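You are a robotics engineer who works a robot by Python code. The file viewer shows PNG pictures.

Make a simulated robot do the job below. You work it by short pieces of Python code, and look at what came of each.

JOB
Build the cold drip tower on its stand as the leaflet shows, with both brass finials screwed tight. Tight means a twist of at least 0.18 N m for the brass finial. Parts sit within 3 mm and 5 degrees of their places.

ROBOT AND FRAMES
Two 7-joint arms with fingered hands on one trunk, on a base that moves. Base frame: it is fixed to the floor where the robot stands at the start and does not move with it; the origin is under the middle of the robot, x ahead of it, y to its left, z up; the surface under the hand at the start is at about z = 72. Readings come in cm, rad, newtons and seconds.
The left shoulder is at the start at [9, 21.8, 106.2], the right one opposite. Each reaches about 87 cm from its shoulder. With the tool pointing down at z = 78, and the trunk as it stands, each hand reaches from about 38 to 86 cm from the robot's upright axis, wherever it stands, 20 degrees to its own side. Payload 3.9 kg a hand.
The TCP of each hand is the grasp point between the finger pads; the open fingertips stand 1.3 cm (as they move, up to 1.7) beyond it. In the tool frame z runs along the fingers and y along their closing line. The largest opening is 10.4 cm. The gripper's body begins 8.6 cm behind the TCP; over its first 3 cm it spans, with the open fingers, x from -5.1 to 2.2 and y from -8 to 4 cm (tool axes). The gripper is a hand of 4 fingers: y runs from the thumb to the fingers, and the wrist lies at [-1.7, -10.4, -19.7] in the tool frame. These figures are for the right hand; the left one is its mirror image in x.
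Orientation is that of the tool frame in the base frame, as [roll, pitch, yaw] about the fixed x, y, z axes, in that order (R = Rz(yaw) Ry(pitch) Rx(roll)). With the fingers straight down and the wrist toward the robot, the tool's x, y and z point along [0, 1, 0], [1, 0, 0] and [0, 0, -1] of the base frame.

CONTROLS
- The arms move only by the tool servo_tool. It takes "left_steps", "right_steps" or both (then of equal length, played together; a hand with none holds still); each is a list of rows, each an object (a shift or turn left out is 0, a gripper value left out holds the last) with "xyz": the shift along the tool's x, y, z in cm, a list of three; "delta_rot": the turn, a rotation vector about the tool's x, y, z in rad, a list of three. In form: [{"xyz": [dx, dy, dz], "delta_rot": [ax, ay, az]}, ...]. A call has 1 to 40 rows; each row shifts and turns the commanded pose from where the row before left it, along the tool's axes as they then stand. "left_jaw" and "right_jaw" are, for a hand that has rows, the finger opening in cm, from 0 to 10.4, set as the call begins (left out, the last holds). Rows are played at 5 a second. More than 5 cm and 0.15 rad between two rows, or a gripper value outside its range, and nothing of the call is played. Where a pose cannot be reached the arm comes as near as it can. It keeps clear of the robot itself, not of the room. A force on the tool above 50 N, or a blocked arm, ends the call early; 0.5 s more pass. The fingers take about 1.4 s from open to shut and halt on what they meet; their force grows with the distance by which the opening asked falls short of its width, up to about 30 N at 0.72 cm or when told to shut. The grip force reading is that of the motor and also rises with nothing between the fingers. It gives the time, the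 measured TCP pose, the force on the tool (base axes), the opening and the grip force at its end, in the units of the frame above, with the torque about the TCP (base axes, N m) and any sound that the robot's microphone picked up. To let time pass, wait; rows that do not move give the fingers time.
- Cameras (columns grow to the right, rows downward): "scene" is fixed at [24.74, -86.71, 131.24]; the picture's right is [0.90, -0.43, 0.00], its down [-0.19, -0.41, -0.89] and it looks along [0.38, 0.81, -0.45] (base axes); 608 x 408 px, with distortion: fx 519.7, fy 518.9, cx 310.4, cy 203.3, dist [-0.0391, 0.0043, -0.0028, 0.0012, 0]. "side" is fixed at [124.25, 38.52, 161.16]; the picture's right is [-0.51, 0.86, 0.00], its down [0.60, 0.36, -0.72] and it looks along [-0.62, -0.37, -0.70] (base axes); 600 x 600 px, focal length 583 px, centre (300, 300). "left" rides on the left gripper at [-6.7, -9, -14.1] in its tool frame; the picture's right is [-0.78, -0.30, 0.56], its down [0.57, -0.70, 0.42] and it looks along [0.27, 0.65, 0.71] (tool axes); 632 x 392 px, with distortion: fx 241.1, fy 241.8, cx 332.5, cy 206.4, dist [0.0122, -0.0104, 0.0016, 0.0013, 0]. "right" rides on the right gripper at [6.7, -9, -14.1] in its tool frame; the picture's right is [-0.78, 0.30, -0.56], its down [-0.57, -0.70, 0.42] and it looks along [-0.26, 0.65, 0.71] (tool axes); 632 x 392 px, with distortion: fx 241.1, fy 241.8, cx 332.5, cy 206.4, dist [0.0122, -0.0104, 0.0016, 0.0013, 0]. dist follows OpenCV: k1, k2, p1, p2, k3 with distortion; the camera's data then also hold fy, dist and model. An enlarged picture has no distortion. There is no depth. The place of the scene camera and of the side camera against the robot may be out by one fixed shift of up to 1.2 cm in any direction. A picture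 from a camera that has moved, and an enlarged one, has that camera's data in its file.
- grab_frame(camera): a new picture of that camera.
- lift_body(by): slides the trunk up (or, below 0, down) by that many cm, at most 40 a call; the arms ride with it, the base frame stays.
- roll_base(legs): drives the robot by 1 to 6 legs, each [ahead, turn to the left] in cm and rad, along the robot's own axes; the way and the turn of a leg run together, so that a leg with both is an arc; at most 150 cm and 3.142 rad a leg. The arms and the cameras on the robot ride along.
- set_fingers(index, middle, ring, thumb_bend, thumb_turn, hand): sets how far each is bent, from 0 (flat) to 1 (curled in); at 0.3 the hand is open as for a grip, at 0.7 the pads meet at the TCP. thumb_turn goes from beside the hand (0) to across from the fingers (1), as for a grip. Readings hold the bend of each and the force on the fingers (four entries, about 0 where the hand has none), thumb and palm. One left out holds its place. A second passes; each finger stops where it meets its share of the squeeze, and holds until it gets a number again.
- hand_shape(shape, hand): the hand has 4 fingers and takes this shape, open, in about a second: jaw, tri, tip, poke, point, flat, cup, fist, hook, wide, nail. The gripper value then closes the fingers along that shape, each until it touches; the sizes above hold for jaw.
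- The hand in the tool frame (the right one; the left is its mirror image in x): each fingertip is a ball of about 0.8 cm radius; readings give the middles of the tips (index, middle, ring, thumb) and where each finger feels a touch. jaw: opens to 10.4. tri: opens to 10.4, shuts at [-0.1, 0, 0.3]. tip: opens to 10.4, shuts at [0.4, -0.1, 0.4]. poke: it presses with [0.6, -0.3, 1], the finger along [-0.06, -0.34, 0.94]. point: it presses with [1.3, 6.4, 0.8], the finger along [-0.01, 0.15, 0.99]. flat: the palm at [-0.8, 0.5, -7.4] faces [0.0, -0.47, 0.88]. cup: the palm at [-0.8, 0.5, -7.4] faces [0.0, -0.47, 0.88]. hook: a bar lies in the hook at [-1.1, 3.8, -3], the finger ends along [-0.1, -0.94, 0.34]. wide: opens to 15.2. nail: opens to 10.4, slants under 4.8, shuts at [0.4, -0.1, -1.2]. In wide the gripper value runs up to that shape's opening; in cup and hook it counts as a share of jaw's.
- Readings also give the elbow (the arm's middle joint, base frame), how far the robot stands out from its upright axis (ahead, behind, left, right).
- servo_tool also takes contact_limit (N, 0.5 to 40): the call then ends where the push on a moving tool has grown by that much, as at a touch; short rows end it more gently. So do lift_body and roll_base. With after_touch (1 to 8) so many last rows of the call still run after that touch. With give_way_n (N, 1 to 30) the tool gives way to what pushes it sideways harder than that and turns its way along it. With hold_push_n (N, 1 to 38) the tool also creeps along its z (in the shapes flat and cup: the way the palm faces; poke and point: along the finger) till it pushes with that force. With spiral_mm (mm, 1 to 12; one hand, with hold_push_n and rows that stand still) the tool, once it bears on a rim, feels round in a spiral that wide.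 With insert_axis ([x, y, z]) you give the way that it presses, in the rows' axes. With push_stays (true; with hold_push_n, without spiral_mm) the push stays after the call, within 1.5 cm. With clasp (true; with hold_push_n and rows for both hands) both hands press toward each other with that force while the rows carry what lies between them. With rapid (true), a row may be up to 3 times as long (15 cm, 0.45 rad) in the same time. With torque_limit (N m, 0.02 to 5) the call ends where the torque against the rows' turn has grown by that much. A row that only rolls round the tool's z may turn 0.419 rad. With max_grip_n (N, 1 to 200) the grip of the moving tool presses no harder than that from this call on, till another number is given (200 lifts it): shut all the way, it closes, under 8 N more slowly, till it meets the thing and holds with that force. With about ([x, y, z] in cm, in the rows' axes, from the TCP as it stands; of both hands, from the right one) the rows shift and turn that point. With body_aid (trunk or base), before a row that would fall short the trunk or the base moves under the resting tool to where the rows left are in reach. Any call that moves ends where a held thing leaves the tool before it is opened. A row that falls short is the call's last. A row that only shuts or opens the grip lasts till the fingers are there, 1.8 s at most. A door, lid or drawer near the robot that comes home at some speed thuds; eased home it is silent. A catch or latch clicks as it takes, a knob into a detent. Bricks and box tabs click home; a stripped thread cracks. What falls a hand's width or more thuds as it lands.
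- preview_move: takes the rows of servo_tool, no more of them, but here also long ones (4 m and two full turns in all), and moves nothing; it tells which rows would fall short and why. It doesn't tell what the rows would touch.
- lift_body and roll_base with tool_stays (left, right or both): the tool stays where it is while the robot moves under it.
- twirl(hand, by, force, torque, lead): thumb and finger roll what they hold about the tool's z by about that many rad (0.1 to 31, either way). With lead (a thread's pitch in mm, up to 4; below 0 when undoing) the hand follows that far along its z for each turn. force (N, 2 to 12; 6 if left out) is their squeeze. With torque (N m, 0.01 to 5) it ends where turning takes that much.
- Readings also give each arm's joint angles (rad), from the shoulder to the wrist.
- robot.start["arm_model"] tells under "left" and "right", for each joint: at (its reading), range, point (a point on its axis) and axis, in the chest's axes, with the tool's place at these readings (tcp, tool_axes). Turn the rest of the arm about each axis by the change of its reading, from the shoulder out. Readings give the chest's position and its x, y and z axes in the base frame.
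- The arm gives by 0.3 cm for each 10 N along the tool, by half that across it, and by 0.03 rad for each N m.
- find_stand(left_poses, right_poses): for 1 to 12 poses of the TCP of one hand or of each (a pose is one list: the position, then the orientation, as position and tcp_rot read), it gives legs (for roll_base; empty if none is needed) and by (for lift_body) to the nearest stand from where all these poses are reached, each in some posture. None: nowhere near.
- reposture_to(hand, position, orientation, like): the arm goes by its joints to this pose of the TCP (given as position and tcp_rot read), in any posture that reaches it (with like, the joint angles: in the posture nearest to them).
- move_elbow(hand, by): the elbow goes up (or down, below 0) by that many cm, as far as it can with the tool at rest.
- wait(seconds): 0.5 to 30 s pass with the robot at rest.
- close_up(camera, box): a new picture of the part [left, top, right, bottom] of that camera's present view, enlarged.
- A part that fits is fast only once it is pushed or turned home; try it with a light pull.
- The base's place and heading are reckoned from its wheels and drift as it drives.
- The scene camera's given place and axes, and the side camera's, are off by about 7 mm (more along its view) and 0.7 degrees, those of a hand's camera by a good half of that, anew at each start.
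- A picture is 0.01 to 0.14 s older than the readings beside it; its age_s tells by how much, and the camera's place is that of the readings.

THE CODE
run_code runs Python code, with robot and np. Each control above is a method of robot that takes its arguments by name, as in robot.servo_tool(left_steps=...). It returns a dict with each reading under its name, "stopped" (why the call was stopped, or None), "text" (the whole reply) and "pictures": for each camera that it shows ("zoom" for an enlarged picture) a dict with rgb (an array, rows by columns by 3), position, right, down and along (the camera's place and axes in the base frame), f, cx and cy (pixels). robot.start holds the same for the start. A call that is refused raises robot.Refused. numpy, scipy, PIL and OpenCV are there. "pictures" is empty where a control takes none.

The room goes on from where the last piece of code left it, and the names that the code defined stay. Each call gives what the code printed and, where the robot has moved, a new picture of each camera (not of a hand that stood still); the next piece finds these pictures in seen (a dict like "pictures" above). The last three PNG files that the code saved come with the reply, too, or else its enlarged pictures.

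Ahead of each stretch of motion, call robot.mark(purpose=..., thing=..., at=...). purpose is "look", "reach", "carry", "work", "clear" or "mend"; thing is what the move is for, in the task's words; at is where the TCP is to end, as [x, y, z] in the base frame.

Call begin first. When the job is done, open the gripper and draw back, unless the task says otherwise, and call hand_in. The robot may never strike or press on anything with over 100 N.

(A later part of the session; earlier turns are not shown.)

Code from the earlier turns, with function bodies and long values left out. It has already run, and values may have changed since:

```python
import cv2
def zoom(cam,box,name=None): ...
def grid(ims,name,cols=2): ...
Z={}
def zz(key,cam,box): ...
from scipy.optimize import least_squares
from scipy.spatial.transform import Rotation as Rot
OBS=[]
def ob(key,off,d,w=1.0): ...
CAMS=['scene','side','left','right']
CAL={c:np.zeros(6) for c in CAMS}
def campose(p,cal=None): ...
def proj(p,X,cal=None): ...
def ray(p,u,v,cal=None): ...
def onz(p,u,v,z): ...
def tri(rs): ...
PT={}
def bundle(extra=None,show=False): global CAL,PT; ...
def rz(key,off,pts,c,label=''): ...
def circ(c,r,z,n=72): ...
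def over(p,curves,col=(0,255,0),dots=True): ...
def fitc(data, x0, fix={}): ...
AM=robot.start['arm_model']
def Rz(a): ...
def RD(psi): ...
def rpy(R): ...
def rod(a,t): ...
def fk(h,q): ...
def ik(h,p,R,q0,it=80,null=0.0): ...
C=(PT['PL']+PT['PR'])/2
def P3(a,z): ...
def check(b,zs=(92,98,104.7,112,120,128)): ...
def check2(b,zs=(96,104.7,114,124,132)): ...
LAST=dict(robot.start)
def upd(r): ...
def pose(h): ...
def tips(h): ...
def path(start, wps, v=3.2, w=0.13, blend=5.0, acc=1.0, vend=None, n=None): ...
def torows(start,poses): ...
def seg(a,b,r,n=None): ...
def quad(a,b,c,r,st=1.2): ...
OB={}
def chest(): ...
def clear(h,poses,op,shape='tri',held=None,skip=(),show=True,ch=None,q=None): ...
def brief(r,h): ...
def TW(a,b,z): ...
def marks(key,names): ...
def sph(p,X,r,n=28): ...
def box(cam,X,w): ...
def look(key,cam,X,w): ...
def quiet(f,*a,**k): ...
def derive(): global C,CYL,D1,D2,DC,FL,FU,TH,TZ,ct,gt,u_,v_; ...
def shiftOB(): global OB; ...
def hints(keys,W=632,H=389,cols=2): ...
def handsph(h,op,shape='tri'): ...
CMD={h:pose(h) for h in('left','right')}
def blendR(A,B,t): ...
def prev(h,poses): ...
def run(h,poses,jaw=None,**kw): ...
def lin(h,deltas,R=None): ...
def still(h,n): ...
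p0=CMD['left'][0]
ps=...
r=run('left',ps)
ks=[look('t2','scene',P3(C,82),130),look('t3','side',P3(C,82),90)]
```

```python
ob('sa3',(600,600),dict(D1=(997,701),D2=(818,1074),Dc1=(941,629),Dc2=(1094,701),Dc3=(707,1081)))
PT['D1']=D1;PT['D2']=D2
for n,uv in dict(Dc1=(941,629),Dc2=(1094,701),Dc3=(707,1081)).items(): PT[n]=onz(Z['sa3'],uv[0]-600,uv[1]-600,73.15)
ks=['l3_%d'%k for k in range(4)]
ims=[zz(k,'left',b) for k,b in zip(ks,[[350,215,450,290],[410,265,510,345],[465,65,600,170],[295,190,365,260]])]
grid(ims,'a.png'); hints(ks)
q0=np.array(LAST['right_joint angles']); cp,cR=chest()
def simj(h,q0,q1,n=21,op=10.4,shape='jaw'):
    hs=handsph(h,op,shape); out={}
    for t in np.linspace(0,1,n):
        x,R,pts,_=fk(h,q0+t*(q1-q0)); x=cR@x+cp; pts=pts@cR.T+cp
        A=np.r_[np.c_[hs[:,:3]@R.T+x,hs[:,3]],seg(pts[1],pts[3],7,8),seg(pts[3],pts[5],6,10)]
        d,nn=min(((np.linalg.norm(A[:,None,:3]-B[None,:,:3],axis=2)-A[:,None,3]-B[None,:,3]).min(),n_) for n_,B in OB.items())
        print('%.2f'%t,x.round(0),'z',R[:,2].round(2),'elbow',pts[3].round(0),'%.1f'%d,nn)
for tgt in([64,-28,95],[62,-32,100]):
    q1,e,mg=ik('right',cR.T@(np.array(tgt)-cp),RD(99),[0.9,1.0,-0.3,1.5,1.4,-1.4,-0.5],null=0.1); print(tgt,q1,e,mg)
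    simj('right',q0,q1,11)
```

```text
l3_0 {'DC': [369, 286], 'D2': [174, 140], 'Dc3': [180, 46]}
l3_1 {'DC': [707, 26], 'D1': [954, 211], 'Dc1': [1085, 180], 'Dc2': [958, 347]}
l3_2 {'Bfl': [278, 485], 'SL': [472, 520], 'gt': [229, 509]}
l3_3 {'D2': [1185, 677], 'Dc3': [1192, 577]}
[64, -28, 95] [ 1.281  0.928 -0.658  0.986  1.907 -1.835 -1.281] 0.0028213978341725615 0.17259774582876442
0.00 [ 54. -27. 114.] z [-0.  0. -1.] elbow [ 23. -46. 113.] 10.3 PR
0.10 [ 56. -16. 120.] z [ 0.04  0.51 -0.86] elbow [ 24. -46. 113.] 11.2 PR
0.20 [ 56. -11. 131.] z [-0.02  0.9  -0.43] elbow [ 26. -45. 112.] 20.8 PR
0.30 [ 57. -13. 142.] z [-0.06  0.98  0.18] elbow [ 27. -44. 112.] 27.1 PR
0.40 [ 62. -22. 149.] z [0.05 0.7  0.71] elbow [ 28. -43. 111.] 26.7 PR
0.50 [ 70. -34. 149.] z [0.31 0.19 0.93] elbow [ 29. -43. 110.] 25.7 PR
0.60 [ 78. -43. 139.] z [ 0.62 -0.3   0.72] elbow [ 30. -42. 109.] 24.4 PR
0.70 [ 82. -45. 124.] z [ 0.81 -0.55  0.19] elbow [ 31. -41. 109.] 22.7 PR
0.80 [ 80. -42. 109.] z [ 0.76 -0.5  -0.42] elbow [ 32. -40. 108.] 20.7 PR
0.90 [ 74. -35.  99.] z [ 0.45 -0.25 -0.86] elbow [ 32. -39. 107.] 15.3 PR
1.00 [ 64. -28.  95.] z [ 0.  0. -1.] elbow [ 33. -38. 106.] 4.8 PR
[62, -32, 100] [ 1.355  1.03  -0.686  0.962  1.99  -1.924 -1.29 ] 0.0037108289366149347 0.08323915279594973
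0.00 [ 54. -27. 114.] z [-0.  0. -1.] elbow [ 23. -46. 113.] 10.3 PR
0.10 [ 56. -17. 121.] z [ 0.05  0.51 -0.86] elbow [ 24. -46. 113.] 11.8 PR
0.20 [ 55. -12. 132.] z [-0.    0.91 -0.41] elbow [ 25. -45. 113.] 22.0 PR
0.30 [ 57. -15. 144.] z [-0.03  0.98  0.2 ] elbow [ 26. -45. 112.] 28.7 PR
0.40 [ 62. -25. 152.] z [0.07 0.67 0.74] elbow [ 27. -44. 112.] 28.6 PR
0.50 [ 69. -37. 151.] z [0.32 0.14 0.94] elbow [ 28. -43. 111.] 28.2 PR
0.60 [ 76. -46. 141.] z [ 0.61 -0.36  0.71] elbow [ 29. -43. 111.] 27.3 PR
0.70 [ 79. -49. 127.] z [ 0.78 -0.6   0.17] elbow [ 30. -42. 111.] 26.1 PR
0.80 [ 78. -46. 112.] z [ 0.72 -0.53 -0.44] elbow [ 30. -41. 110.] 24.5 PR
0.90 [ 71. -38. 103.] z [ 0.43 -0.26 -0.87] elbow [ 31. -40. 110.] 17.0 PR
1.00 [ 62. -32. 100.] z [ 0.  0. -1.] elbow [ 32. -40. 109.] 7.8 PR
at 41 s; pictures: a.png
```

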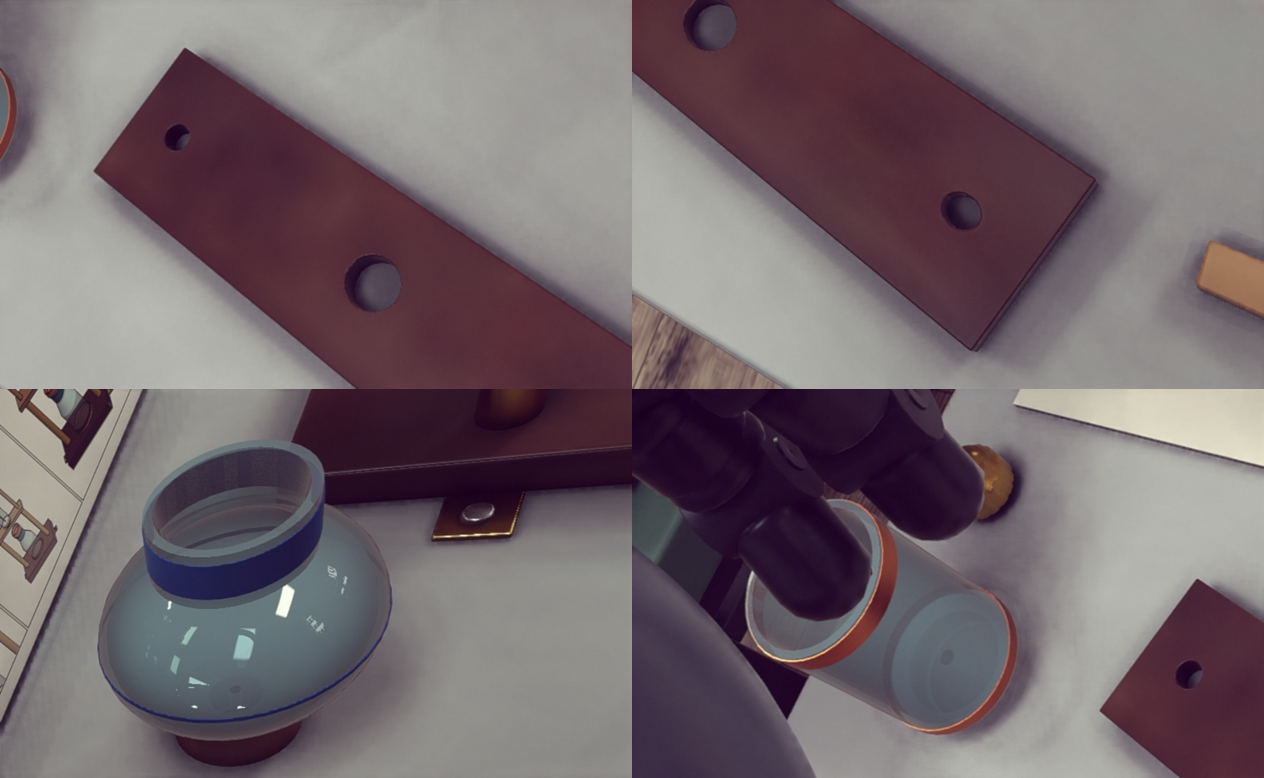

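```python
ob('l3_0',(0,0),dict(DC=(373,283),D2=(177,137),Dc3=(185,48)),0.6)
ob('l3_1',(632,0),dict(D1=(961,210),Dc1=(1094,180),Dc2=(971,348)),0.6)
ob('l3_2',(0,389),dict(SL=(478,511)),0.6); ob('l3_2',(0,389),dict(gt=(235,500)),0.3)
bundle(); derive(); shiftOB()
from scipy.optimize import minimize
cp,cR=chest(); q0=np.array(LAST['right_joint angles']); hs=handsph('right',10.4,'jaw')
qg,e,mg=ik('right',cR.T@(np.array([65,-27,92])-cp),RD(99),[0.9,1.0,-0.3,1.5,1.4,-1.4,-0.5],null=0.1); print(qg)
def devs(qa,qb,n=15):
    X=np.array([fk('right',qa+t*(qb-qa))[0] for t in np.linspace(0,1,n)]); a,b=X[0],X[-1]
    t=np.clip((X-a)@(b-a)/np.dot(b-a,b-a),0,1); return np.linalg.norm(X-a-np.outer(t,b-a),axis=1).max(),min(a[2],b[2])-X[:,2].min(),np.linalg.norm(np.diff(X,axis=0),axis=1).sum()
def cost(x):
    q=np.r_[x[:5],-0.55,x[5]]; d,s,L=devs(q0,q); d2,s2,L2=devs(q,qg,8)
    return 5*max(0,d-16)**2+5*max(0,s-2)**2+0.2*(L+L2)+4*np.sum((q[:4]-(q0[:4]+qg[:4])/2)**2)+3*(q[4]-qg[4])**2+2*(q[6]-qg[6])**2
s=minimize(cost,np.r_[qg[:5],qg[6]],method='Powell',options=dict(maxfev=1500)); qm=np.r_[s.x[:5],-0.55,s.x[5]]
print(qm,devs(q0,qm),devs(qm,qg)); simj('right',q0,qm,9); simj('right',qm,qg,6)
```

```text
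cost 48.190511154352365 257
scene [ 0.72  -0.213  0.947] [-0.075 -0.163  0.072]
side [ 0.392  0.94  -0.15 ] [ 0.008  0.011 -0.127]
left [-0.153 -0.158  0.753] [0.158 0.424 0.106]
right [ 0.422 -0.796  0.354] [-0.666  0.371  0.155]
Bfl [60.961  4.121 74.098] [0.105 0.122 0.357]
Bfr [ 65.343 -17.082  74.134] [0.111 0.12  0.347]
Bnl [47.619  1.388 74.065] [0.082 0.097 0.346]
Bnr [ 51.97  -19.781  74.014] [0.082 0.107 0.343]
D1 [51.6   39.387 73.2  ] [0.075 0.065 0.356]
D2 [68.602 38.739 73.28 ] [0.085 0.06  0.349]
DC [60.11  39.071 73.206] [0.078 0.059 0.349]
Dc1 [49.515 36.754 73.149] [0.076 0.067 0.356]
Dc2 [49.758 42.267 73.074] [0.079 0.067 0.36 ]
Dc3 [70.527 35.835 73.124] [0.086 0.063 0.348]
FR [ 90.6   -12.078  73.471] [0.117 0.126 0.352]
H1 [ 75.993 -25.897  73.237] [0.09  0.087 0.331]
H2 [ 92.766 -23.303  73.239] [0.095 0.092 0.331]
HC [ 84.403 -24.621  73.223] [0.093 0.089 0.332]
PL [ 54.848   0.589 107.359] [0.074 0.079 0.329]
PR [ 58.09  -16.213 107.364] [0.078 0.097 0.329]
SL [54.061  4.124 72.79 ] [0.055 0.066 0.331]
SR [ 58.899 -19.794  72.786] [0.079 0.091 0.331]
Sfl [ 94.225 -20.255  73.156] [0.101 0.102 0.334]
Sfr [ 95.155 -25.703  73.168] [0.101 0.096 0.333]
Snl [ 73.58  -23.474  73.197] [0.089 0.088 0.333]
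Snr [ 74.476 -28.918  73.166] [0.094 0.091 0.332]
ct [46.186 14.828 83.661] [0.105 0.109 0.343]
fh [55.539 27.782 72.596] [0.124 0.088 0.376]
fk [ 44.023 -15.596  82.097] [0.077 0.104 0.329]
gt [57.241 15.244 84.988] [0.101 0.102 0.354]
lk [ 49.105 -28.998  75.483] [0.091 0.114 0.332]
vt [ 64.689 -28.055  77.145] [0.091 0.099 0.331]
  big sb3 lk [0.048 2.864]
  big sb1 Sfl [-3.565 -0.149]
  big l1 Snl [2.371 0.852]
  big l1_2 ct [-7.361 -4.794]
  big l3_2 SL [-3.513  6.144]
C [ 56.469  -7.812 107.361] TH 10.924219274119366 TZ 72.196890125399 FU [55.447 27.744 74.385] CYL [76.933 43.218 81.707] FL [81.383 37.185 73.471] D [51.615 39.381 73.217] [60.124 39.072 73.217] [68.561 38.743 73.217]
[ 1.253  0.872 -0.653  0.95   1.858 -1.8   -1.314]
[ 1.775  1.157 -0.863  1.877  0.789 -0.55  -0.603] (np.float64(16.06938808720225), np.float64(0.0), np.float64(74.44692181049393)) (np.float64(14.906630014493714), np.float64(0.0), np.float64(69.90924926995281))
0.00 [ 54. -27. 114.] z [-0.  0. -1.] elbow [ 23. -46. 113.] 10.3 PR
0.12 [ 53. -15. 119.] z [ 0.03  0.44 -0.9 ] elbow [ 24. -45. 114.] 9.6 PR
0.25 [ 48.  -6. 127.] z [-0.11  0.8  -0.59] elbow [ 25. -45. 114.] 17.2 PL
0.38 [ 44.  -1. 137.] z [-0.29  0.95 -0.12] elbow [ 26. -44. 115.] 24.7 PL
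0.50 [ 41.   0. 146.] z [-0.35  0.85  0.39] elbow [ 27. -43. 116.] 29.7 PR
0.62 [ 42.  -1. 153.] z [-0.18  0.6   0.78] elbow [ 27. -42. 116.] 29.8 PR
0.75 [ 47.  -3. 155.] z [0.2  0.33 0.92] elbow [ 28. -41. 117.] 29.6 PR
0.88 [ 52.  -3. 153.] z [0.63 0.15 0.76] elbow [ 28. -40. 118.] 29.2 PR
1.00 [ 57.  -2. 146.] z [0.94 0.08 0.35] elbow [ 29. -39. 119.] 27.5 PR
0.00 [ 57.  -2. 146.] z [0.94 0.08 0.35] elbow [ 29. -39. 119.] 27.5 PR
0.20 [ 68. -10. 138.] z [ 0.99 -0.15 -0.01] elbow [ 30. -39. 117.] 21.9 PR
0.40 [ 74. -18. 126.] z [ 0.88 -0.28 -0.39] elbow [ 32. -38. 114.] 17.2 PR
0.60 [ 75. -23. 112.] z [ 0.64 -0.28 -0.72] elbow [ 33. -38. 111.] 13.2 PR
0.80 [ 71. -26. 101.] z [ 0.32 -0.18 -0.93] elbow [ 33. -37. 108.] 8.9 PR
1.00 [ 65. -27.  92.] z [ 0. -0. -1.] elbow [ 34. -37. 105.] 4.7 PR
at 41 s; pictures: none, as the robot has not moved
```

```python
OBall=np.vstack(list(OB.values()))
def clr(qa,qb,n=7):
    m=99
    for t in np.linspace(0,1,n):
        x,R,pts,_=fk('right',qa+t*(qb-qa)); x=cR@x+cp
        A=np.c_[hs[::4,:3]@R.T+x,hs[::4,3]]; B=OBall[::5]
        m=min(m,(np.linalg.norm(A[:,None,:3]-B[None,:,:3],axis=2)-A[:,None,3]-B[None,:,3]).min())
    return m
lo,hi=AM['right']['lim'].T
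def cost(q):
    d,s,L=devs(q0,q,11); d2,s2,L2=devs(q,qg,8)
    return 3*max(0,d-16.5)**2+5*max(0,s-2)**2+0.5*(L+L2)+2*np.sum((q[:4]-(q0[:4]+qg[:4])/2)**2)+100*max(0,q[5]+.5)**2+100*max(0,.3-q[4])**2+3*(q[6]+1.0)**2+100*np.sum(np.maximum(0,lo+.2-q)**2+np.maximum(0,q-hi+.2)**2)
rng=np.random.default_rng(0); res=[]
for k in range(5):
    s=minimize(cost,qm+rng.normal(0,.5,7)*(k>0),method='SLSQP',options=dict(maxiter=60)); q=s.x
    res.append(q); print(round(s.fun,1),q,np.round(devs(q0,q),1),np.round(devs(q,qg),1),round(clr(q0,q),1),round(clr(q,qg),1),(fk('right',q)[0]+cp).round(0))
```

```text
55.9 [ 0.847  1.278 -0.791  2.354  0.221 -0.439 -1.201] [16.6  0.  53.8] [13.   0.5 49.9] -1.0 -1.0 [ 57.  -4. 112.]
61.9 [ 1.637  0.317 -1.828  0.593  0.259 -0.497 -0.856] [16.7  0.  60.2] [14.3  5.2 52.5] 0.4 0.4 [ 91.  -5. 107.]
55.9 [ 0.847  1.278 -0.791  2.354  0.221 -0.439 -1.201] [16.6  0.  53.8] [13.   0.5 49.9] -1.0 -1.0 [ 57.  -4. 112.]
55.9 [ 0.847  1.278 -0.791  2.354  0.221 -0.439 -1.201] [16.6  0.  53.8] [13.   0.5 49.9] -1.0 -1.0 [ 57.  -4. 112.]
55.9 [ 0.847  1.278 -0.791  2.354  0.221 -0.439 -1.201] [16.6  0.  53.8] [13.   0.5 49.9] -1.0 -1.0 [ 57.  -4. 112.]
at 41 s; pictures: none, as the robot has not moved
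```

```python
HC=PT['HC']; SPSI=np.degrees(np.arctan2(*(PT['H2']-PT['H1'])[[1,0]]))+90; print(SPSI)
robot.mark(purpose='reach',thing='light wooden shelf',at=P3(HC,73.3).tolist())
x,R,_,_=fk('right',qm)
r=upd(robot.reposture_to(hand='right',position=(cR@x+cp).tolist(),orientation=rpy(cR@R),like=qm.tolist())); brief(r,'right')
CMD['right']=pose('right')
qn=np.array(LAST['right_joint angles'])
wp=[(lambda a:(cR@a[0]+cp,cR@a[1]))(fk('right',qn+t*(qg-qn))) for t in(0.25,0.5,0.75)]+[([65.5,-25.5,90],RD(SPSI))]
ps=path(CMD['right'],wp,v=4.0,w=0.14,blend=8)
clear('right',ps,8.0,shape='jaw'); prev('right',ps)
```

```text
98.79216701546207
t 44.8 stop: None | p [ 56.86  -1.7  146.48] psi 95.07 z-axis [0.935 0.076 0.347] F [-0.2, -0.6, -0.3] T [-0.01, 0.03, 0.0] open 10.35 grip 0.1 [0.0, 0.0, 0.1, 0.1, 0.0, 0.0]
   tips [[1.21, 5.9, 0.29], [-1.12, 6.0, 0.38], [-3.56, 6.01, 0.0], [-0.02, -5.91, 0.21]] q [1.796, 1.164, -0.883, 1.871, 0.792, -0.539, -0.595] chest [0.01, 0.05, 104.51]
22 rows; near: {} | joint margin 0.33 err 0.00 arm low 99 q [ 1.336  0.915 -0.918  0.942  2.043 -1.672 -1.35 ]
preview: every row is in reach
at 45 s; pictures: scene, right, side
```

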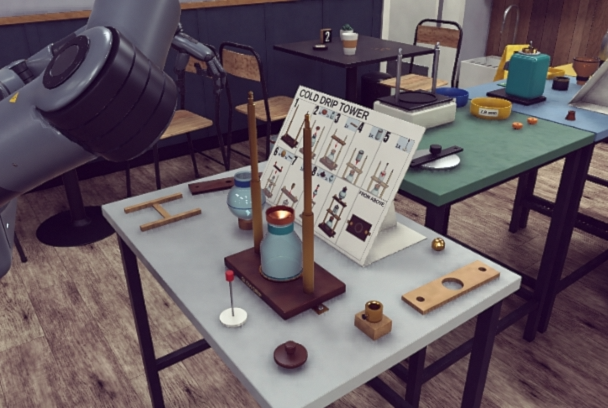

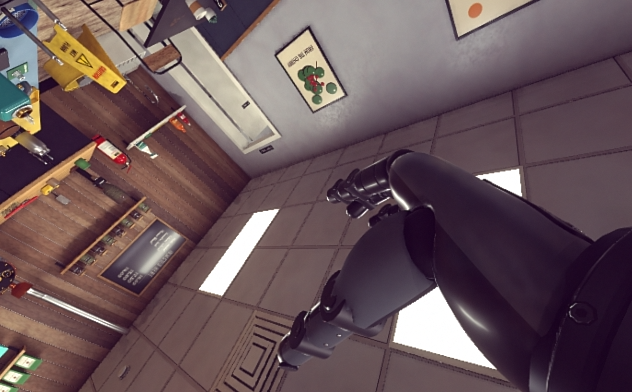

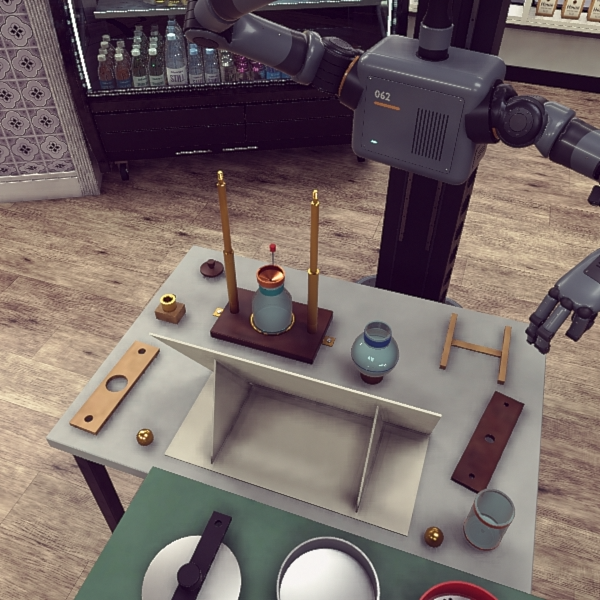

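```python
ps=path(CMD['right'],wp[:-1]+[([65.3,-25.2,87],RD(SPSI))],v=4.0,w=0.14,blend=8)
clear('right',ps,8.0,shape='jaw')
r=run('right',ps,jaw=8.0); print(r['right_elbow'])
for bx in(15,17,19):
    ps2=path(CMD['right'],[(P3(HC,73.3)-[bx+.8,0.1,0],RD(SPSI))]); clear('right',ps2,8,skip=OB.keys()); prev('right',ps2)
```

```text
23 rows; near: {} | joint margin 0.38 err 0.00 arm low 98 q [ 1.276  0.912 -0.91   0.98   2.024 -1.627 -1.36 ]
t 49.8 stop: None | p [ 65.31 -25.27  86.98] psi 98.74 z-axis [-0.005  0.001 -1.   ] F [-0.2, -0.9, 0.0] T [-0.01, 0.05, 0.01] open 8.13 grip 0.0 [0.0, 0.0, 0.0, 0.1, 0.0, 0.0]
   tips [[1.08, 4.72, 0.48], [-1.14, 4.8, 0.35], [-3.42, 4.84, -0.03], [0.05, -4.81, 0.43]] q [1.333, 0.944, -1.052, 0.981, 2.129, -1.58, -1.386] chest [0.04, 0.08, 104.67]
    {"right joints allow a turn about the tool's z of": [4.189, -0.349]}
[33.47, -37.67, 106.52]
8 rows; near: {} | joint margin 0.25 err 1.46 arm low 87 q [ 1.272  0.466 -0.644  0.282  1.59  -1.613 -1.752]
preview: right hand would fall short: row 6, 7 (row 6: the arm is stretched; short by 1.0 cm and 0.0 rad; the last pose is in reach with the trunk moved by -10.0 cm; with body_aid the robot looks for a place from which the rows are in reach)
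8 rows; near: {} | joint margin 0.42 err 0.00 arm low 87 q [ 1.167  0.659 -0.885  0.649  1.869 -1.531 -1.604]
preview: every row is in reach
8 rows; near: {} | joint margin 0.42 err 0.00 arm low 87 q [ 1.078  0.794 -0.899  0.922  1.913 -1.474 -1.5  ]
preview: every row is in reach
at 50 s; pictures: scene, right, side
```

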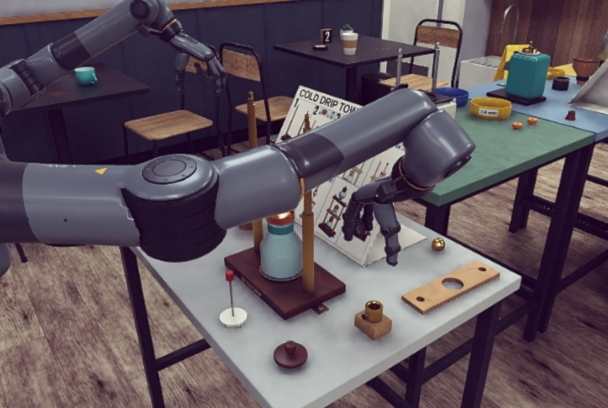

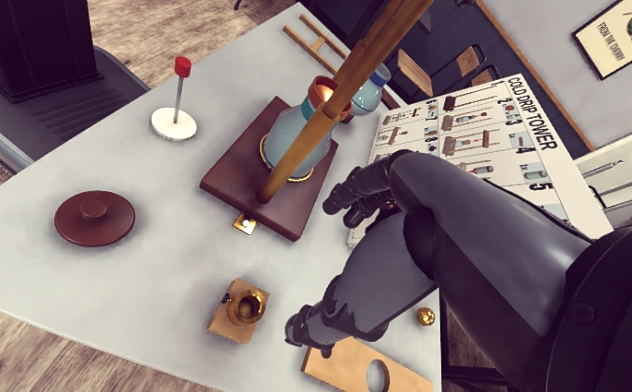

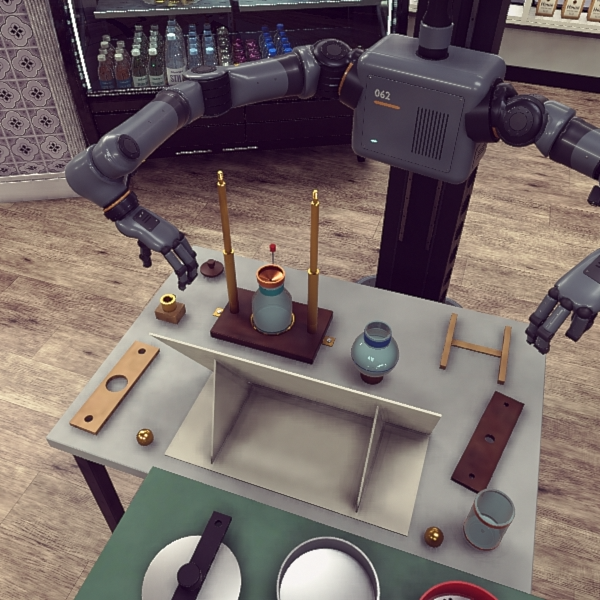

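```python
ks=['r1_%d'%k for k in range(6)]
ims=[zz(k,'right',b) for k,b in zip(ks,[[190,175,305,245],[45,180,145,250],[130,50,230,145],[195,275,295,345],[380,290,470,345],[295,330,395,392]])]
grid(ims,'a.png'); hints(ks)
```

```text
r1_0 {'Bfr': [610, 359], 'Bnr': [72, 46], 'SR': [312, 280]}
r1_1 {'lk': [952, 177]}
r1_2 {'fk': [334, 448]}
r1_3 {'vt': [990, 580]}
r1_4 {'FR': [336, 975]}
r1_5 {'H1': [842, 928], 'HC': [1171, 1096], 'Snr': [703, 1058]}
at 50 s; pictures: a.png
```

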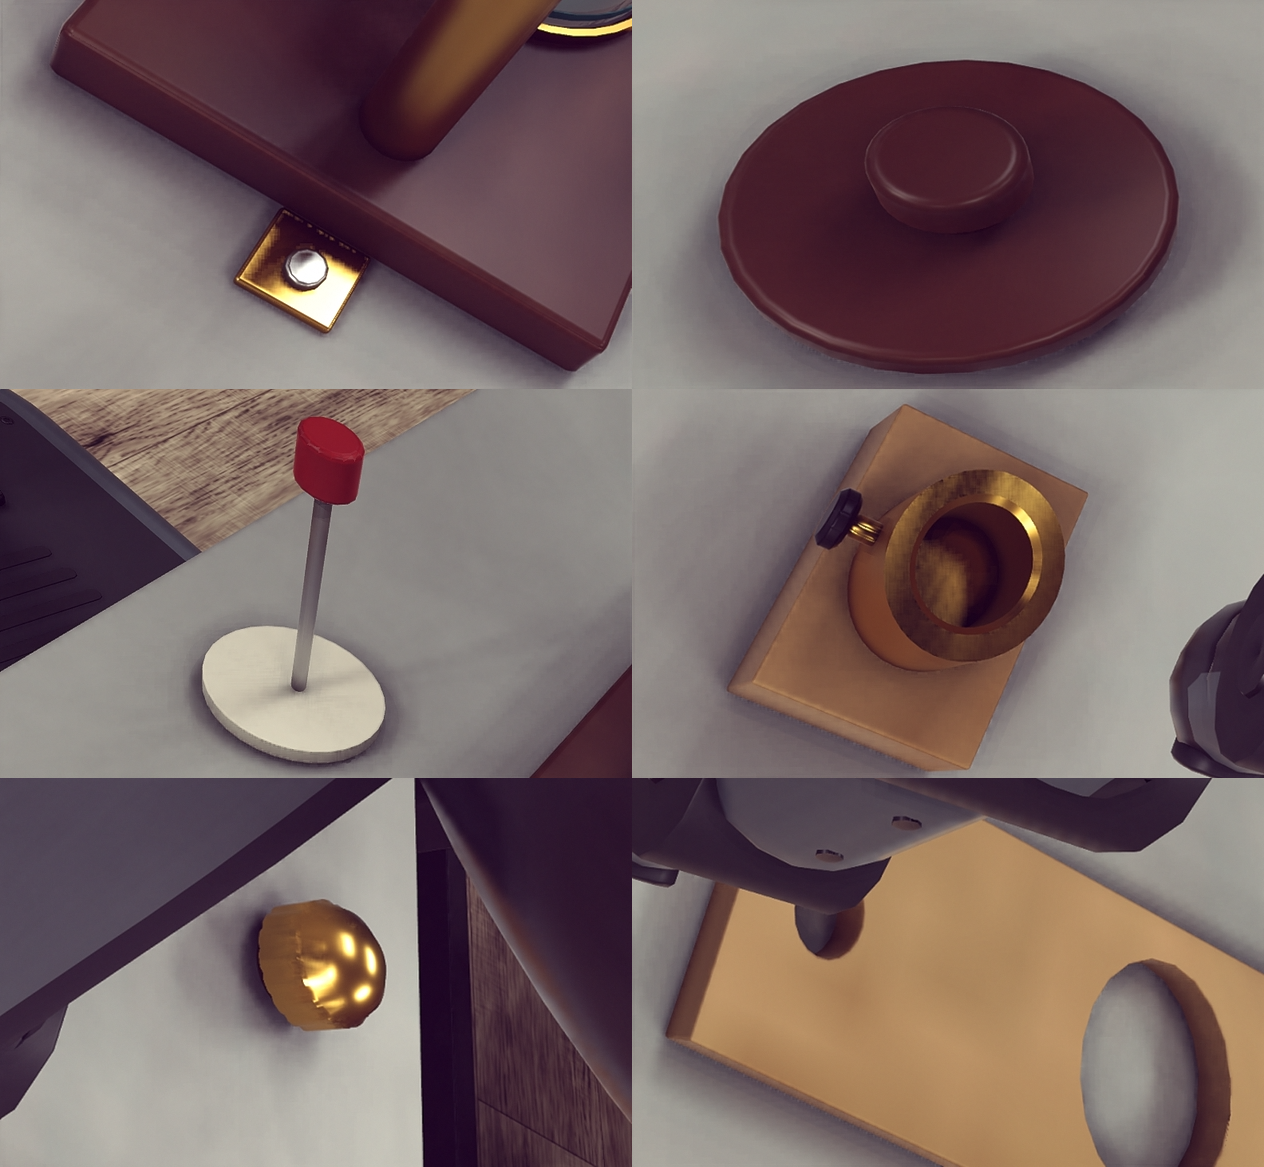

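```python
ob('r1_0',(0,0),dict(SR=(306,267)),0.6); ob('r1_0',(0,0),dict(Bnr=(68,32),Bfr=(601,343)),0.25)
ob('r1_1',(632,0),dict(lk=(944,153)),0.3)
ob('r1_2',(0,389),dict(fk=(329,437)),0.6)
ob('r1_3',(632,389),dict(vt=(974,564)),0.4)
ob('r1_4',(0,778),dict(FR=(321,965)),0.25)
ob('r1_5',(632,778),dict(Snr=(689,1039)),0.4); ob('r1_5',(632,778),dict(HC=(1155,1072)),0.2)
VIEW={}; STAND={0:np.zeros(3)}; CUR=0
for p in Z.values(): p['stand']=0
def vid(p): return (p['cam'],)+tuple(np.round(p['position'],1)) if p['cam'] in('left','right') else None
def campose(p,cal=None,view=None,stand=None):
    c=(cal or CAL)[p['cam']]
    if '_R' not in p:
        R=np.array([p['right'],p['down'],p['along']]).T; U,_,Vt=np.linalg.svd(R); p['_R']=U@Vt
    R=p['_R']; o=np.array(p['position'])+R@c[:3]; R=R@cv2.Rodrigues(np.array(c[3:],float))[0]
    if p['cam'] in('left','right'):
        w=(VIEW if view is None else view).get(vid(p))
        if w is not None:
            dR=cv2.Rodrigues(np.array(w[3:],float))[0]; piv=o+R[:,2]*17; o=piv+dR@(o-piv)+w[:3]; R=dR@R
        s=(STAND if stand is None else stand)[p.get('stand',CUR)]; dR=rod([0,0,1],s[2]); o=C0+dR@(o-C0)+[s[0],s[1],0]; R=dR@R
    return o,R
C0=np.array([56.4,-7.9,0])
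def zz(key,cam,box):
    p=zoom(cam,box); p['cam']=cam; p['stand']=CUR; Z[key]=p; return p['rgb']
EXTRA=[]
def bundle(show=True):
    global CAL,PT,VIEW,STAND
    names=sorted({o[1] for o in OBS}); views=sorted({vid(Z[o[0]]) for o in OBS}-{None}); stands=[s for s in STAND if s]
    X0=np.array([PT[n] if n in PT else tri([ray(Z[o[0]],o[2],o[3]) for o in OBS if o[1]==n]) for n in names])
    a=24+3*len(names); b=a+6*len(views); G={}
    for o in OBS: G.setdefault(o[0],[]).append(o)
    def un(x):
        st={0:np.zeros(3)}; st.update({s:x[b+3*i:b+3*i+3] for i,s in enumerate(stands)})
        return {c:x[6*i:6*i+6] for i,c in enumerate(CAMS)},{n:x[24+3*i:27+3*i] for i,n in enumerate(names)},{v:x[a+6*i:a+6*i+6] for i,v in enumerate(views)},st
    def res(x):
        cal,P,V,S=un(x); r=[]
        for k,os in G.items():
            p=Z[k]; o,R=campose(p,cal,V,S); q=(np.array([P[t[1]] for t in os])-o)@R
            uv=q[:,:2]/q[:,2:]*p['f']+[p['cx'],p['cy']]
            r.append(((uv-np.array([t[2:4] for t in os])-.5)*np.array([t[4] for t in os])[:,None]/1.2).ravel())
        for c in CAMS:
            s=(0.8,0.010) if c in('scene','side') else (0.4,0.007)
            r+=[cal[c][:3]/s[0],cal[c][3:]/s[1]]
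        for v in views: r+=[V[v][:3]/0.06,V[v][3:]/0.003]
        for s in stands: r+=[S[s]/[1,1,0.02]]
        r+=[(P['PL'][2:]-P['PR'][2:])/0.02,(P['SL'][2:]-P['SR'][2:])/0.02,(P['H1'][2:]-P['H2'][2:])/0.02,(P['D1'][2:]-P['D2'][2:])/0.03,(P['D1'][2:]-P['H1'][2:])/0.05,((P['PL']+P['PR'])[:2]-(P['SL']+P['SR'])[:2])/0.05,
            ((P['PL']-P['PR'])[:2]*24.4/17-(P['SL']-P['SR'])[:2])/0.07]
        for f in EXTRA: r.append(np.atleast_1d(f(P,cal)))
        return np.concatenate(r)
    x0=np.r_[np.concatenate([CAL[c] for c in CAMS]),X0.ravel(),np.concatenate([VIEW.get(v,np.zeros(6)) for v in views]),np.array([STAND[s] for s in stands]).ravel()]
    s=least_squares(res,x0,loss='soft_l1',x_scale='jac',max_nfev=40)
    CAL,P,VIEW,STAND=un(s.x); PT.update(P)
    sd=np.sqrt(np.diag(np.linalg.inv(s.jac.T@s.jac)))
    print('cost',round(s.cost,1),len(s.fun))
    for c in CAMS: print(c,CAL[c][:3],np.degrees(CAL[c][3:]))
    for v in views: print(v[0],np.array(v[1:]),VIEW[v][:3],np.degrees(VIEW[v][3:]))
    print('stands',STAND)
    for i,n in enumerate(names):
        if show or n in('PL','PR','H1','D1'): print(n,PT[n],sd[24+3*i:27+3*i])
    for k,n,u,v,w in OBS:
        e=proj(Z[k],PT[n])[0]-[u+.5,v+.5]
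        if np.linalg.norm(e)*w>2.5: print('  big',k,n,e)
bundle(); derive(); shiftOB()
```

```text
cost 37.7 315
scene [ 0.46  -0.296  0.565] [-0.138 -0.115  0.163]
side [ 0.168  0.922 -0.345] [ 0.078  0.177 -0.092]
left [ 0.003 -0.095  0.534] [0.176 0.317 0.251]
right [ 0.445 -0.738  0.115] [-0.784  0.359  0.084]
left [ 35.6  20.  101.6] [-0.013 -0.034  0.032] [-0.076  0.149 -0.163]
left [ 44.2  39.8 112.3] [ 0.017  0.008 -0.029] [ 0.145 -0.037  0.024]
left [ 45.7   6.5 127.2] [-0.026 -0.019  0.032] [-0.057  0.012  0.031]
left [ 48.5 -16.  100.5] [-0.007  0.032 -0.042] [0.057 0.013 0.004]
right [ 45.3 -20.  128.4] [0.011 0.008 0.01 ] [-0.008  0.003 -0.11 ]
right [ 60.  -35.2 101. ] [ 0.01  -0.001 -0.004] [-0.036 -0.037  0.021]
stands {0: array([0., 0., 0.])}
Bfl [60.748  4.097 74.094] [0.114 0.122 0.372]
Bfr [ 65.08  -17.14   74.154] [0.099 0.101 0.36 ]
Bnl [47.382  1.4   74.078] [0.09  0.094 0.361]
Bnr [ 51.727 -19.825  74.043] [0.084 0.086 0.356]
D1 [51.437 39.508 73.223] [0.121 0.105 0.351]
D2 [68.474 38.82  73.228] [0.129 0.102 0.352]
DC [59.959 39.174 73.186] [0.122 0.102 0.358]
Dc1 [49.343 36.875 73.171] [0.117 0.102 0.362]
Dc2 [49.594 42.398 73.092] [0.127 0.111 0.364]
Dc3 [70.412 35.902 73.101] [0.133 0.101 0.365]
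FR [ 90.436 -12.193  73.411] [0.119 0.119 0.361]
H1 [ 75.768 -26.001  73.214] [0.085 0.079 0.349]
H2 [ 92.588 -23.427  73.211] [0.099 0.098 0.349]
HC [ 84.2   -24.73   73.188] [0.092 0.087 0.35 ]
PL [ 54.587   0.482 107.457] [0.071 0.065 0.336]
PR [ 57.908 -16.216 107.462] [0.067 0.064 0.336]
SL [53.86   4.112 72.797] [0.07  0.066 0.348]
SR [ 58.656 -19.852  72.793] [0.07  0.066 0.348]
Sfl [ 94.062 -20.386  73.112] [0.106 0.107 0.352]
Sfr [ 94.983 -25.835  73.117] [0.104 0.105 0.352]
Snl [ 73.358 -23.563  73.18 ] [0.085 0.078 0.35 ]
Snr [ 74.255 -29.02   73.149] [0.087 0.079 0.348]
ct [45.963 14.889 83.699] [0.111 0.125 0.352]
fh [55.336 27.841 72.556] [0.149 0.107 0.389]
fk [ 43.748 -15.614  82.14 ] [0.073 0.076 0.342]
gt [57.038 15.253 84.942] [0.105 0.097 0.362]
lk [ 48.801 -29.055  75.511] [0.084 0.082 0.348]
vt [ 64.427 -28.165  77.132] [0.082 0.076 0.348]
  big sb3 lk [0.009 2.681]
  big sb1 Sfl [-3.552 -0.24 ]
  big c2 gt [5.279 4.097]
C [ 56.248  -7.867 107.46 ] TH 11.249045110864529 TZ 72.17429762324056 FU [55.253 27.815 74.37 ] CYL [76.843 43.287 81.676] FL [81.297 37.223 73.411] D [51.419 39.501 73.194] [59.969 39.17  73.194] [68.444 38.818 73.194]
at 50 s; pictures: none, as the robot has not moved
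```

```python
def drive(d):
    global CUR
    b0=np.array(LAST['robot x, y, heading'])
    r=upd(robot.roll_base(legs=[[d,0]])); brief(r,'right'); b1=np.array(r['robot x, y, heading']); print('base',b0,b1)
    dR=rod([0,0,1],b1[2]-b0[2])
    for h in CMD:
        p,R=CMD[h]; p=dR@(p-[b0[0],b0[1],0])+[b1[0],b1[1],0]; pm,Rm=pose(h)
        CMD[h]=(0.5*p+0.5*pm,blendR(dR@R,Rm,0.4)); print(h,p,pm)
    STAND[CUR+1]=STAND[CUR].copy(); CUR+=1
    return r
r=drive(18.2)
```

```text
t 51.6 stop: None | p [ 83.53 -25.8   86.88] psi 98.29 z-axis [-0.006 -0.002 -1.   ] F [-0.1, 1.5, 0.0] T [0.0, -0.01, -0.02] open 8.13 grip 0.1 [0.1, 0.0, 0.0, 0.0, 0.1, 0.1]
   tips [[1.08, 4.72, 0.48], [-1.14, 4.8, 0.35], [-3.42, 4.84, -0.03], [0.05, -4.81, 0.43]] q [1.335, 0.944, -1.052, 0.981, 2.129, -1.58, -1.384] chest [18.6, -0.08, 104.68]
base [-0.14  -0.33  -0.001] [18.87  0.49 -0.01]
left [74.445 42.334 98.   ] [73.96 41.49 97.81]
right [ 84.087 -24.996  86.992] [ 83.53 -25.8   86.88]
at 52 s; pictures: scene, right, left, side
```

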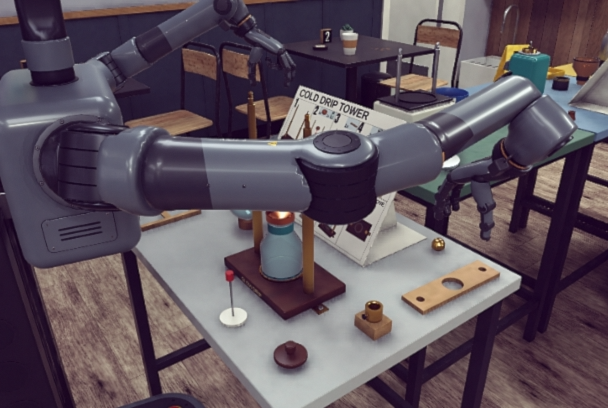

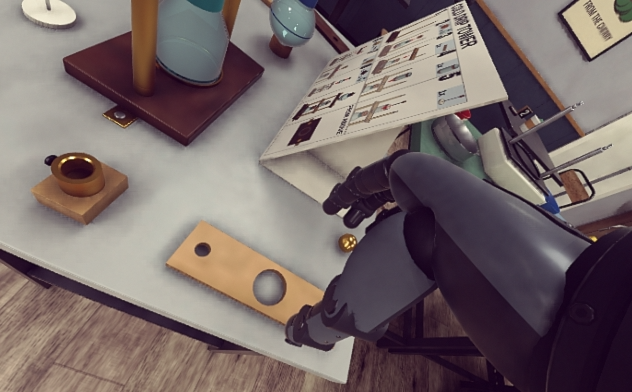

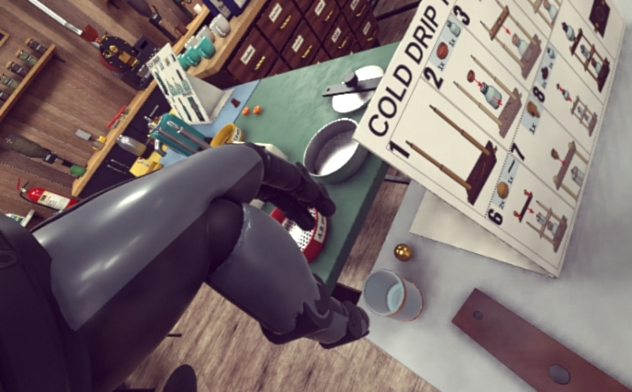

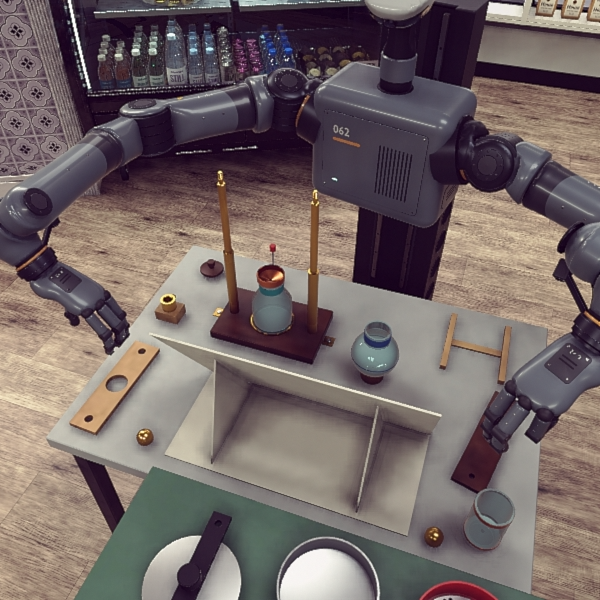

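```python
for h in CMD: CMD[h]=(pose(h)[0],CMD[h][1])
ks=['r2_%d'%k for k in range(4)]+['l4_0','l4_1']
ims=[zz(k,'right',b) for k,b in zip(ks,[[155,212,310,315],[25,140,135,230],[55,55,195,150],[305,220,385,270]])]+[zz(k,'left',b) for k,b in zip(ks[4:],[[445,280,600,392],[355,235,455,325]])]
grid(ims,'a.png'); hints(ks)
```

```text
r2_0 {'H1': [204, 141], 'HC': [460, 283], 'Snl': [200, 30], 'Snr': [67, 192]}
r2_1 {'vt': [946, 122]}
r2_2 {'Bfr': [576, 728], 'Bnr': [69, 413], 'SR': [305, 638]}
r2_3 {'FR': [970, 565]}
l4_0 {'D2': [159, 904], 'DC': [441, 1110], 'Dc3': [149, 807]}
l4_1 {'D2': [1263, 1130], 'Dc3': [1251, 1008]}
at 52 s; pictures: a.png
```

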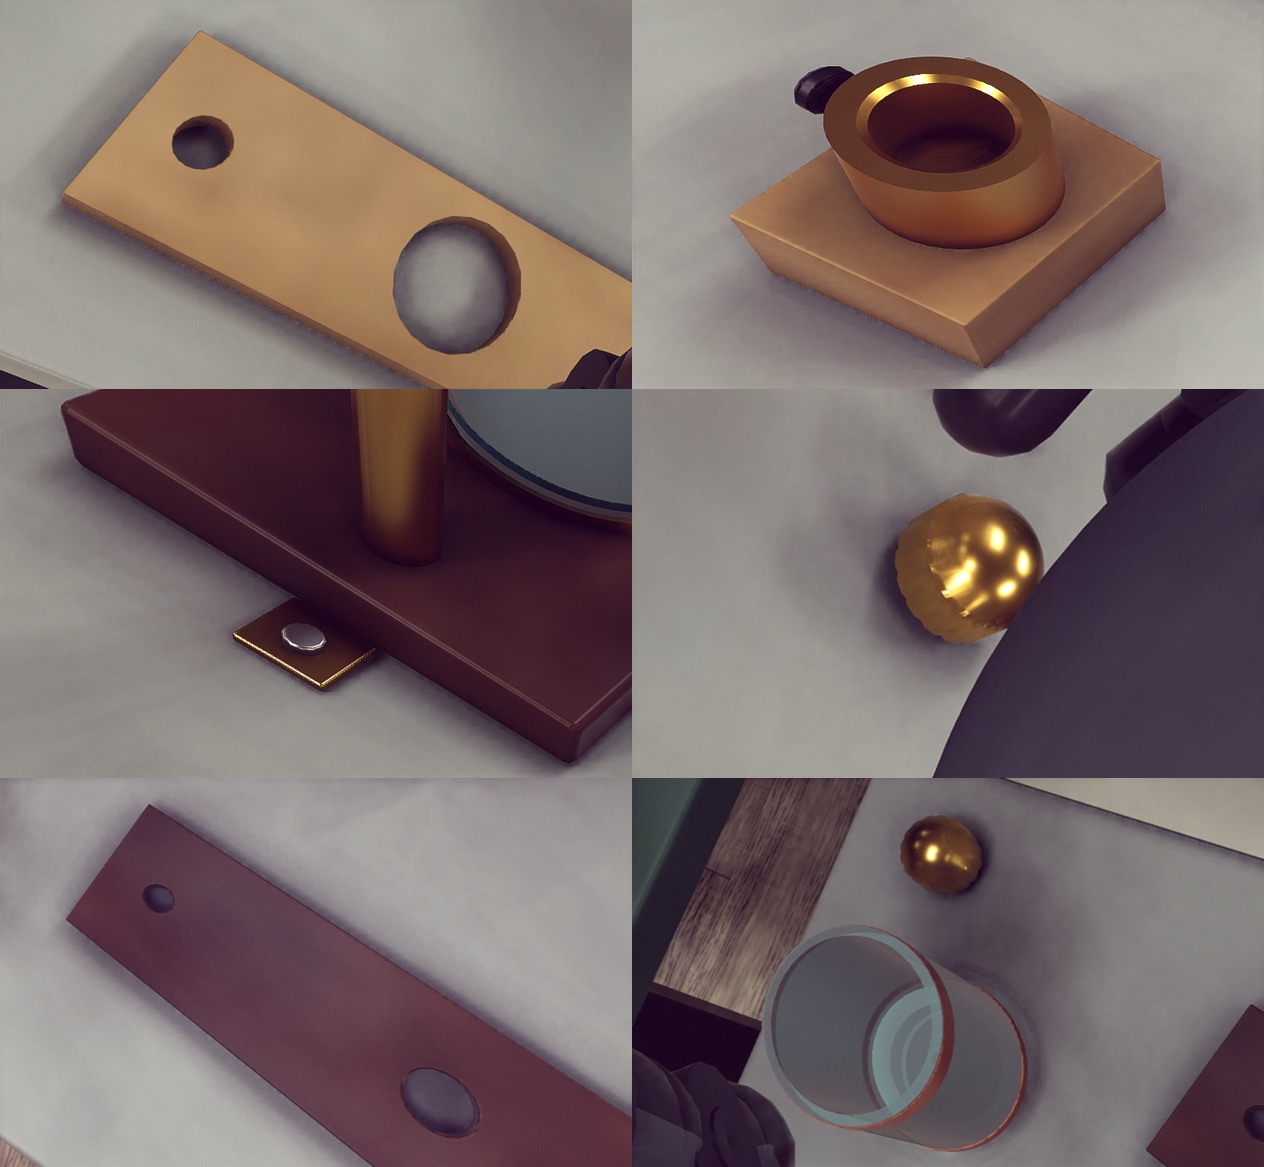

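```python
ob('r2_0',(0,0),dict(H1=(203,142),HC=(457,285),Snl=(199,31),Snr=(64,193)),0.7)
ob('r2_1',(632,0),dict(vt=(938,123)),0.3)
ob('r2_2',(0,389),dict(SR=(304,636)),0.7); ob('r2_2',(0,389),dict(Bfr=(575,725),Bnr=(63,408)),0.25)
ob('l4_0',(0,778),dict(D2=(158,898),DC=(440,1102),Dc3=(149,804)),0.6)
ob('l4_1',(632,778),dict(FL=(941,854),cy=(857,1027)),0.4); ob('sa2',(0,600),dict(FL=(77,1018)),0.4); ob('s1',(600,0),dict(cy=(938,205)),0.3)
bundle(show=False); derive(); shiftOB(); print(PT['FL'],PT['cy'])
def W2R(X):  # camera-world point -> the robot's present reckoning
    s=STAND[CUR]; return C0+rod([0,0,1],-s[2])@(np.array(X,float)-[s[0],s[1],0]-C0)
def R2W(X):
    s=STAND[CUR]; return C0+(np.array(X,float)-C0)@rod([0,0,1],s[2]).T+[s[0],s[1],0]
def DPSI(): return np.degrees(STAND[CUR][2])
def tips(h):
    p,R=pose(h); return R2W(p+np.array(LAST[h+'_fingertips'])@R.T)
SPSI=np.degrees(np.arctan2(*(PT['H2']-PT['H1'])[[1,0]]))+90
Rs=RD(SPSI-DPSI()); g=W2R(P3((PT['H1']+PT['H2'])/2,74.6))+Rs[:,0]*0.7
ps=path(CMD['right'],[(g+[0,0,3],Rs),(g,Rs)],v=2.6,acc=0.9); prev('right',ps)
r=run('right',ps)
T=tips('right')
ks=[look('t0','right',P3(HC,73),150),look('t2','scene',P3(HC,74),70),look('t3','side',P3(HC,74),70)]
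grid([over(k,[sph(k,t,0.8) for t in T]+[circ(PT['HC'],2,73.2,36)]) for k in ks],'a.png')
```

```text
cost 39.8 360
scene [ 0.443 -0.316  0.606] [-0.139 -0.11   0.168]
side [ 0.164  0.912 -0.303] [ 0.081  0.181 -0.088]
left [-0.01  -0.098  0.528] [0.176 0.319 0.261]
right [ 0.425 -0.765  0.119] [-0.83   0.372  0.048]
left [ 35.6  20.  101.6] [-0.013 -0.038  0.033] [-0.086  0.151 -0.161]
left [ 44.2  39.8 112.3] [ 0.019 -0.001 -0.036] [ 0.115 -0.033  0.026]
left [ 45.7   6.5 127.2] [-0.026 -0.023  0.027] [-0.06   0.011  0.032]
left [ 48.5 -16.  100.5] [-0.009  0.034 -0.039] [0.059 0.011 0.006]
left [ 63.2  39.3 112.1] [-0.     0.012  0.006] [ 0.025  0.004 -0.007]
right [ 45.3 -20.  128.4] [0.011 0.01  0.014] [ 0.026 -0.026 -0.106]
right [ 60.  -35.2 101. ] [0.011 0.011 0.008] [ 0.004 -0.013  0.007]
right [ 78.3 -35.8 101. ] [ 0.    -0.011 -0.017] [-0.068 -0.071  0.015]
stands {0: array([0., 0., 0.]), 1: array([-0.04 ,  0.099,  0.001])}
D1 [51.439 39.492 73.25 ] [0.12  0.103 0.348]
H1 [ 75.753 -25.982  73.243] [0.08  0.075 0.346]
PL [ 54.586   0.485 107.468] [0.07  0.065 0.336]
PR [ 57.906 -16.201 107.472] [0.065 0.062 0.335]
  big sb3 lk [-0.001  2.675]
  big sb1 Sfl [-3.546 -0.236]
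  big c2 gt [5.275 4.079]
C [ 56.246  -7.858 107.47 ] TH 11.252081816235062 TZ 72.20308616605092 FU [55.254 27.804 74.397] CYL [76.835 43.266 81.699] FL [81.286 37.204 73.439] D [51.424 39.484 73.223] [59.97  39.152 73.223] [68.441 38.799 73.223]
[81.257 37.197 73.381] [76.765 43.289 81.358]
preview: every row is in reach
t 53.5 stop: None | p [ 83.47 -24.98  74.64] psi 98.28 z-axis [-0.004 -0.002 -1.   ] F [-0.6, -0.9, -0.5] T [0.01, -0.01, 0.02] open 8.13 grip 0.1 [0.0, 0.1, 0.0, 0.1, 0.0, 0.0]
   tips [[1.08, 4.72, 0.48], [-1.14, 4.8, 0.35], [-3.42, 4.84, -0.03], [0.05, -4.81, 0.43]] q [1.192, 0.819, -1.096, 0.883, 2.079, -1.433, -1.522] chest [18.52, -0.07, 104.45]
    {"right joints allow a turn about the tool's z of": [4.014, -0.175]}
at 54 s; pictures: scene, right, side, a.png
```

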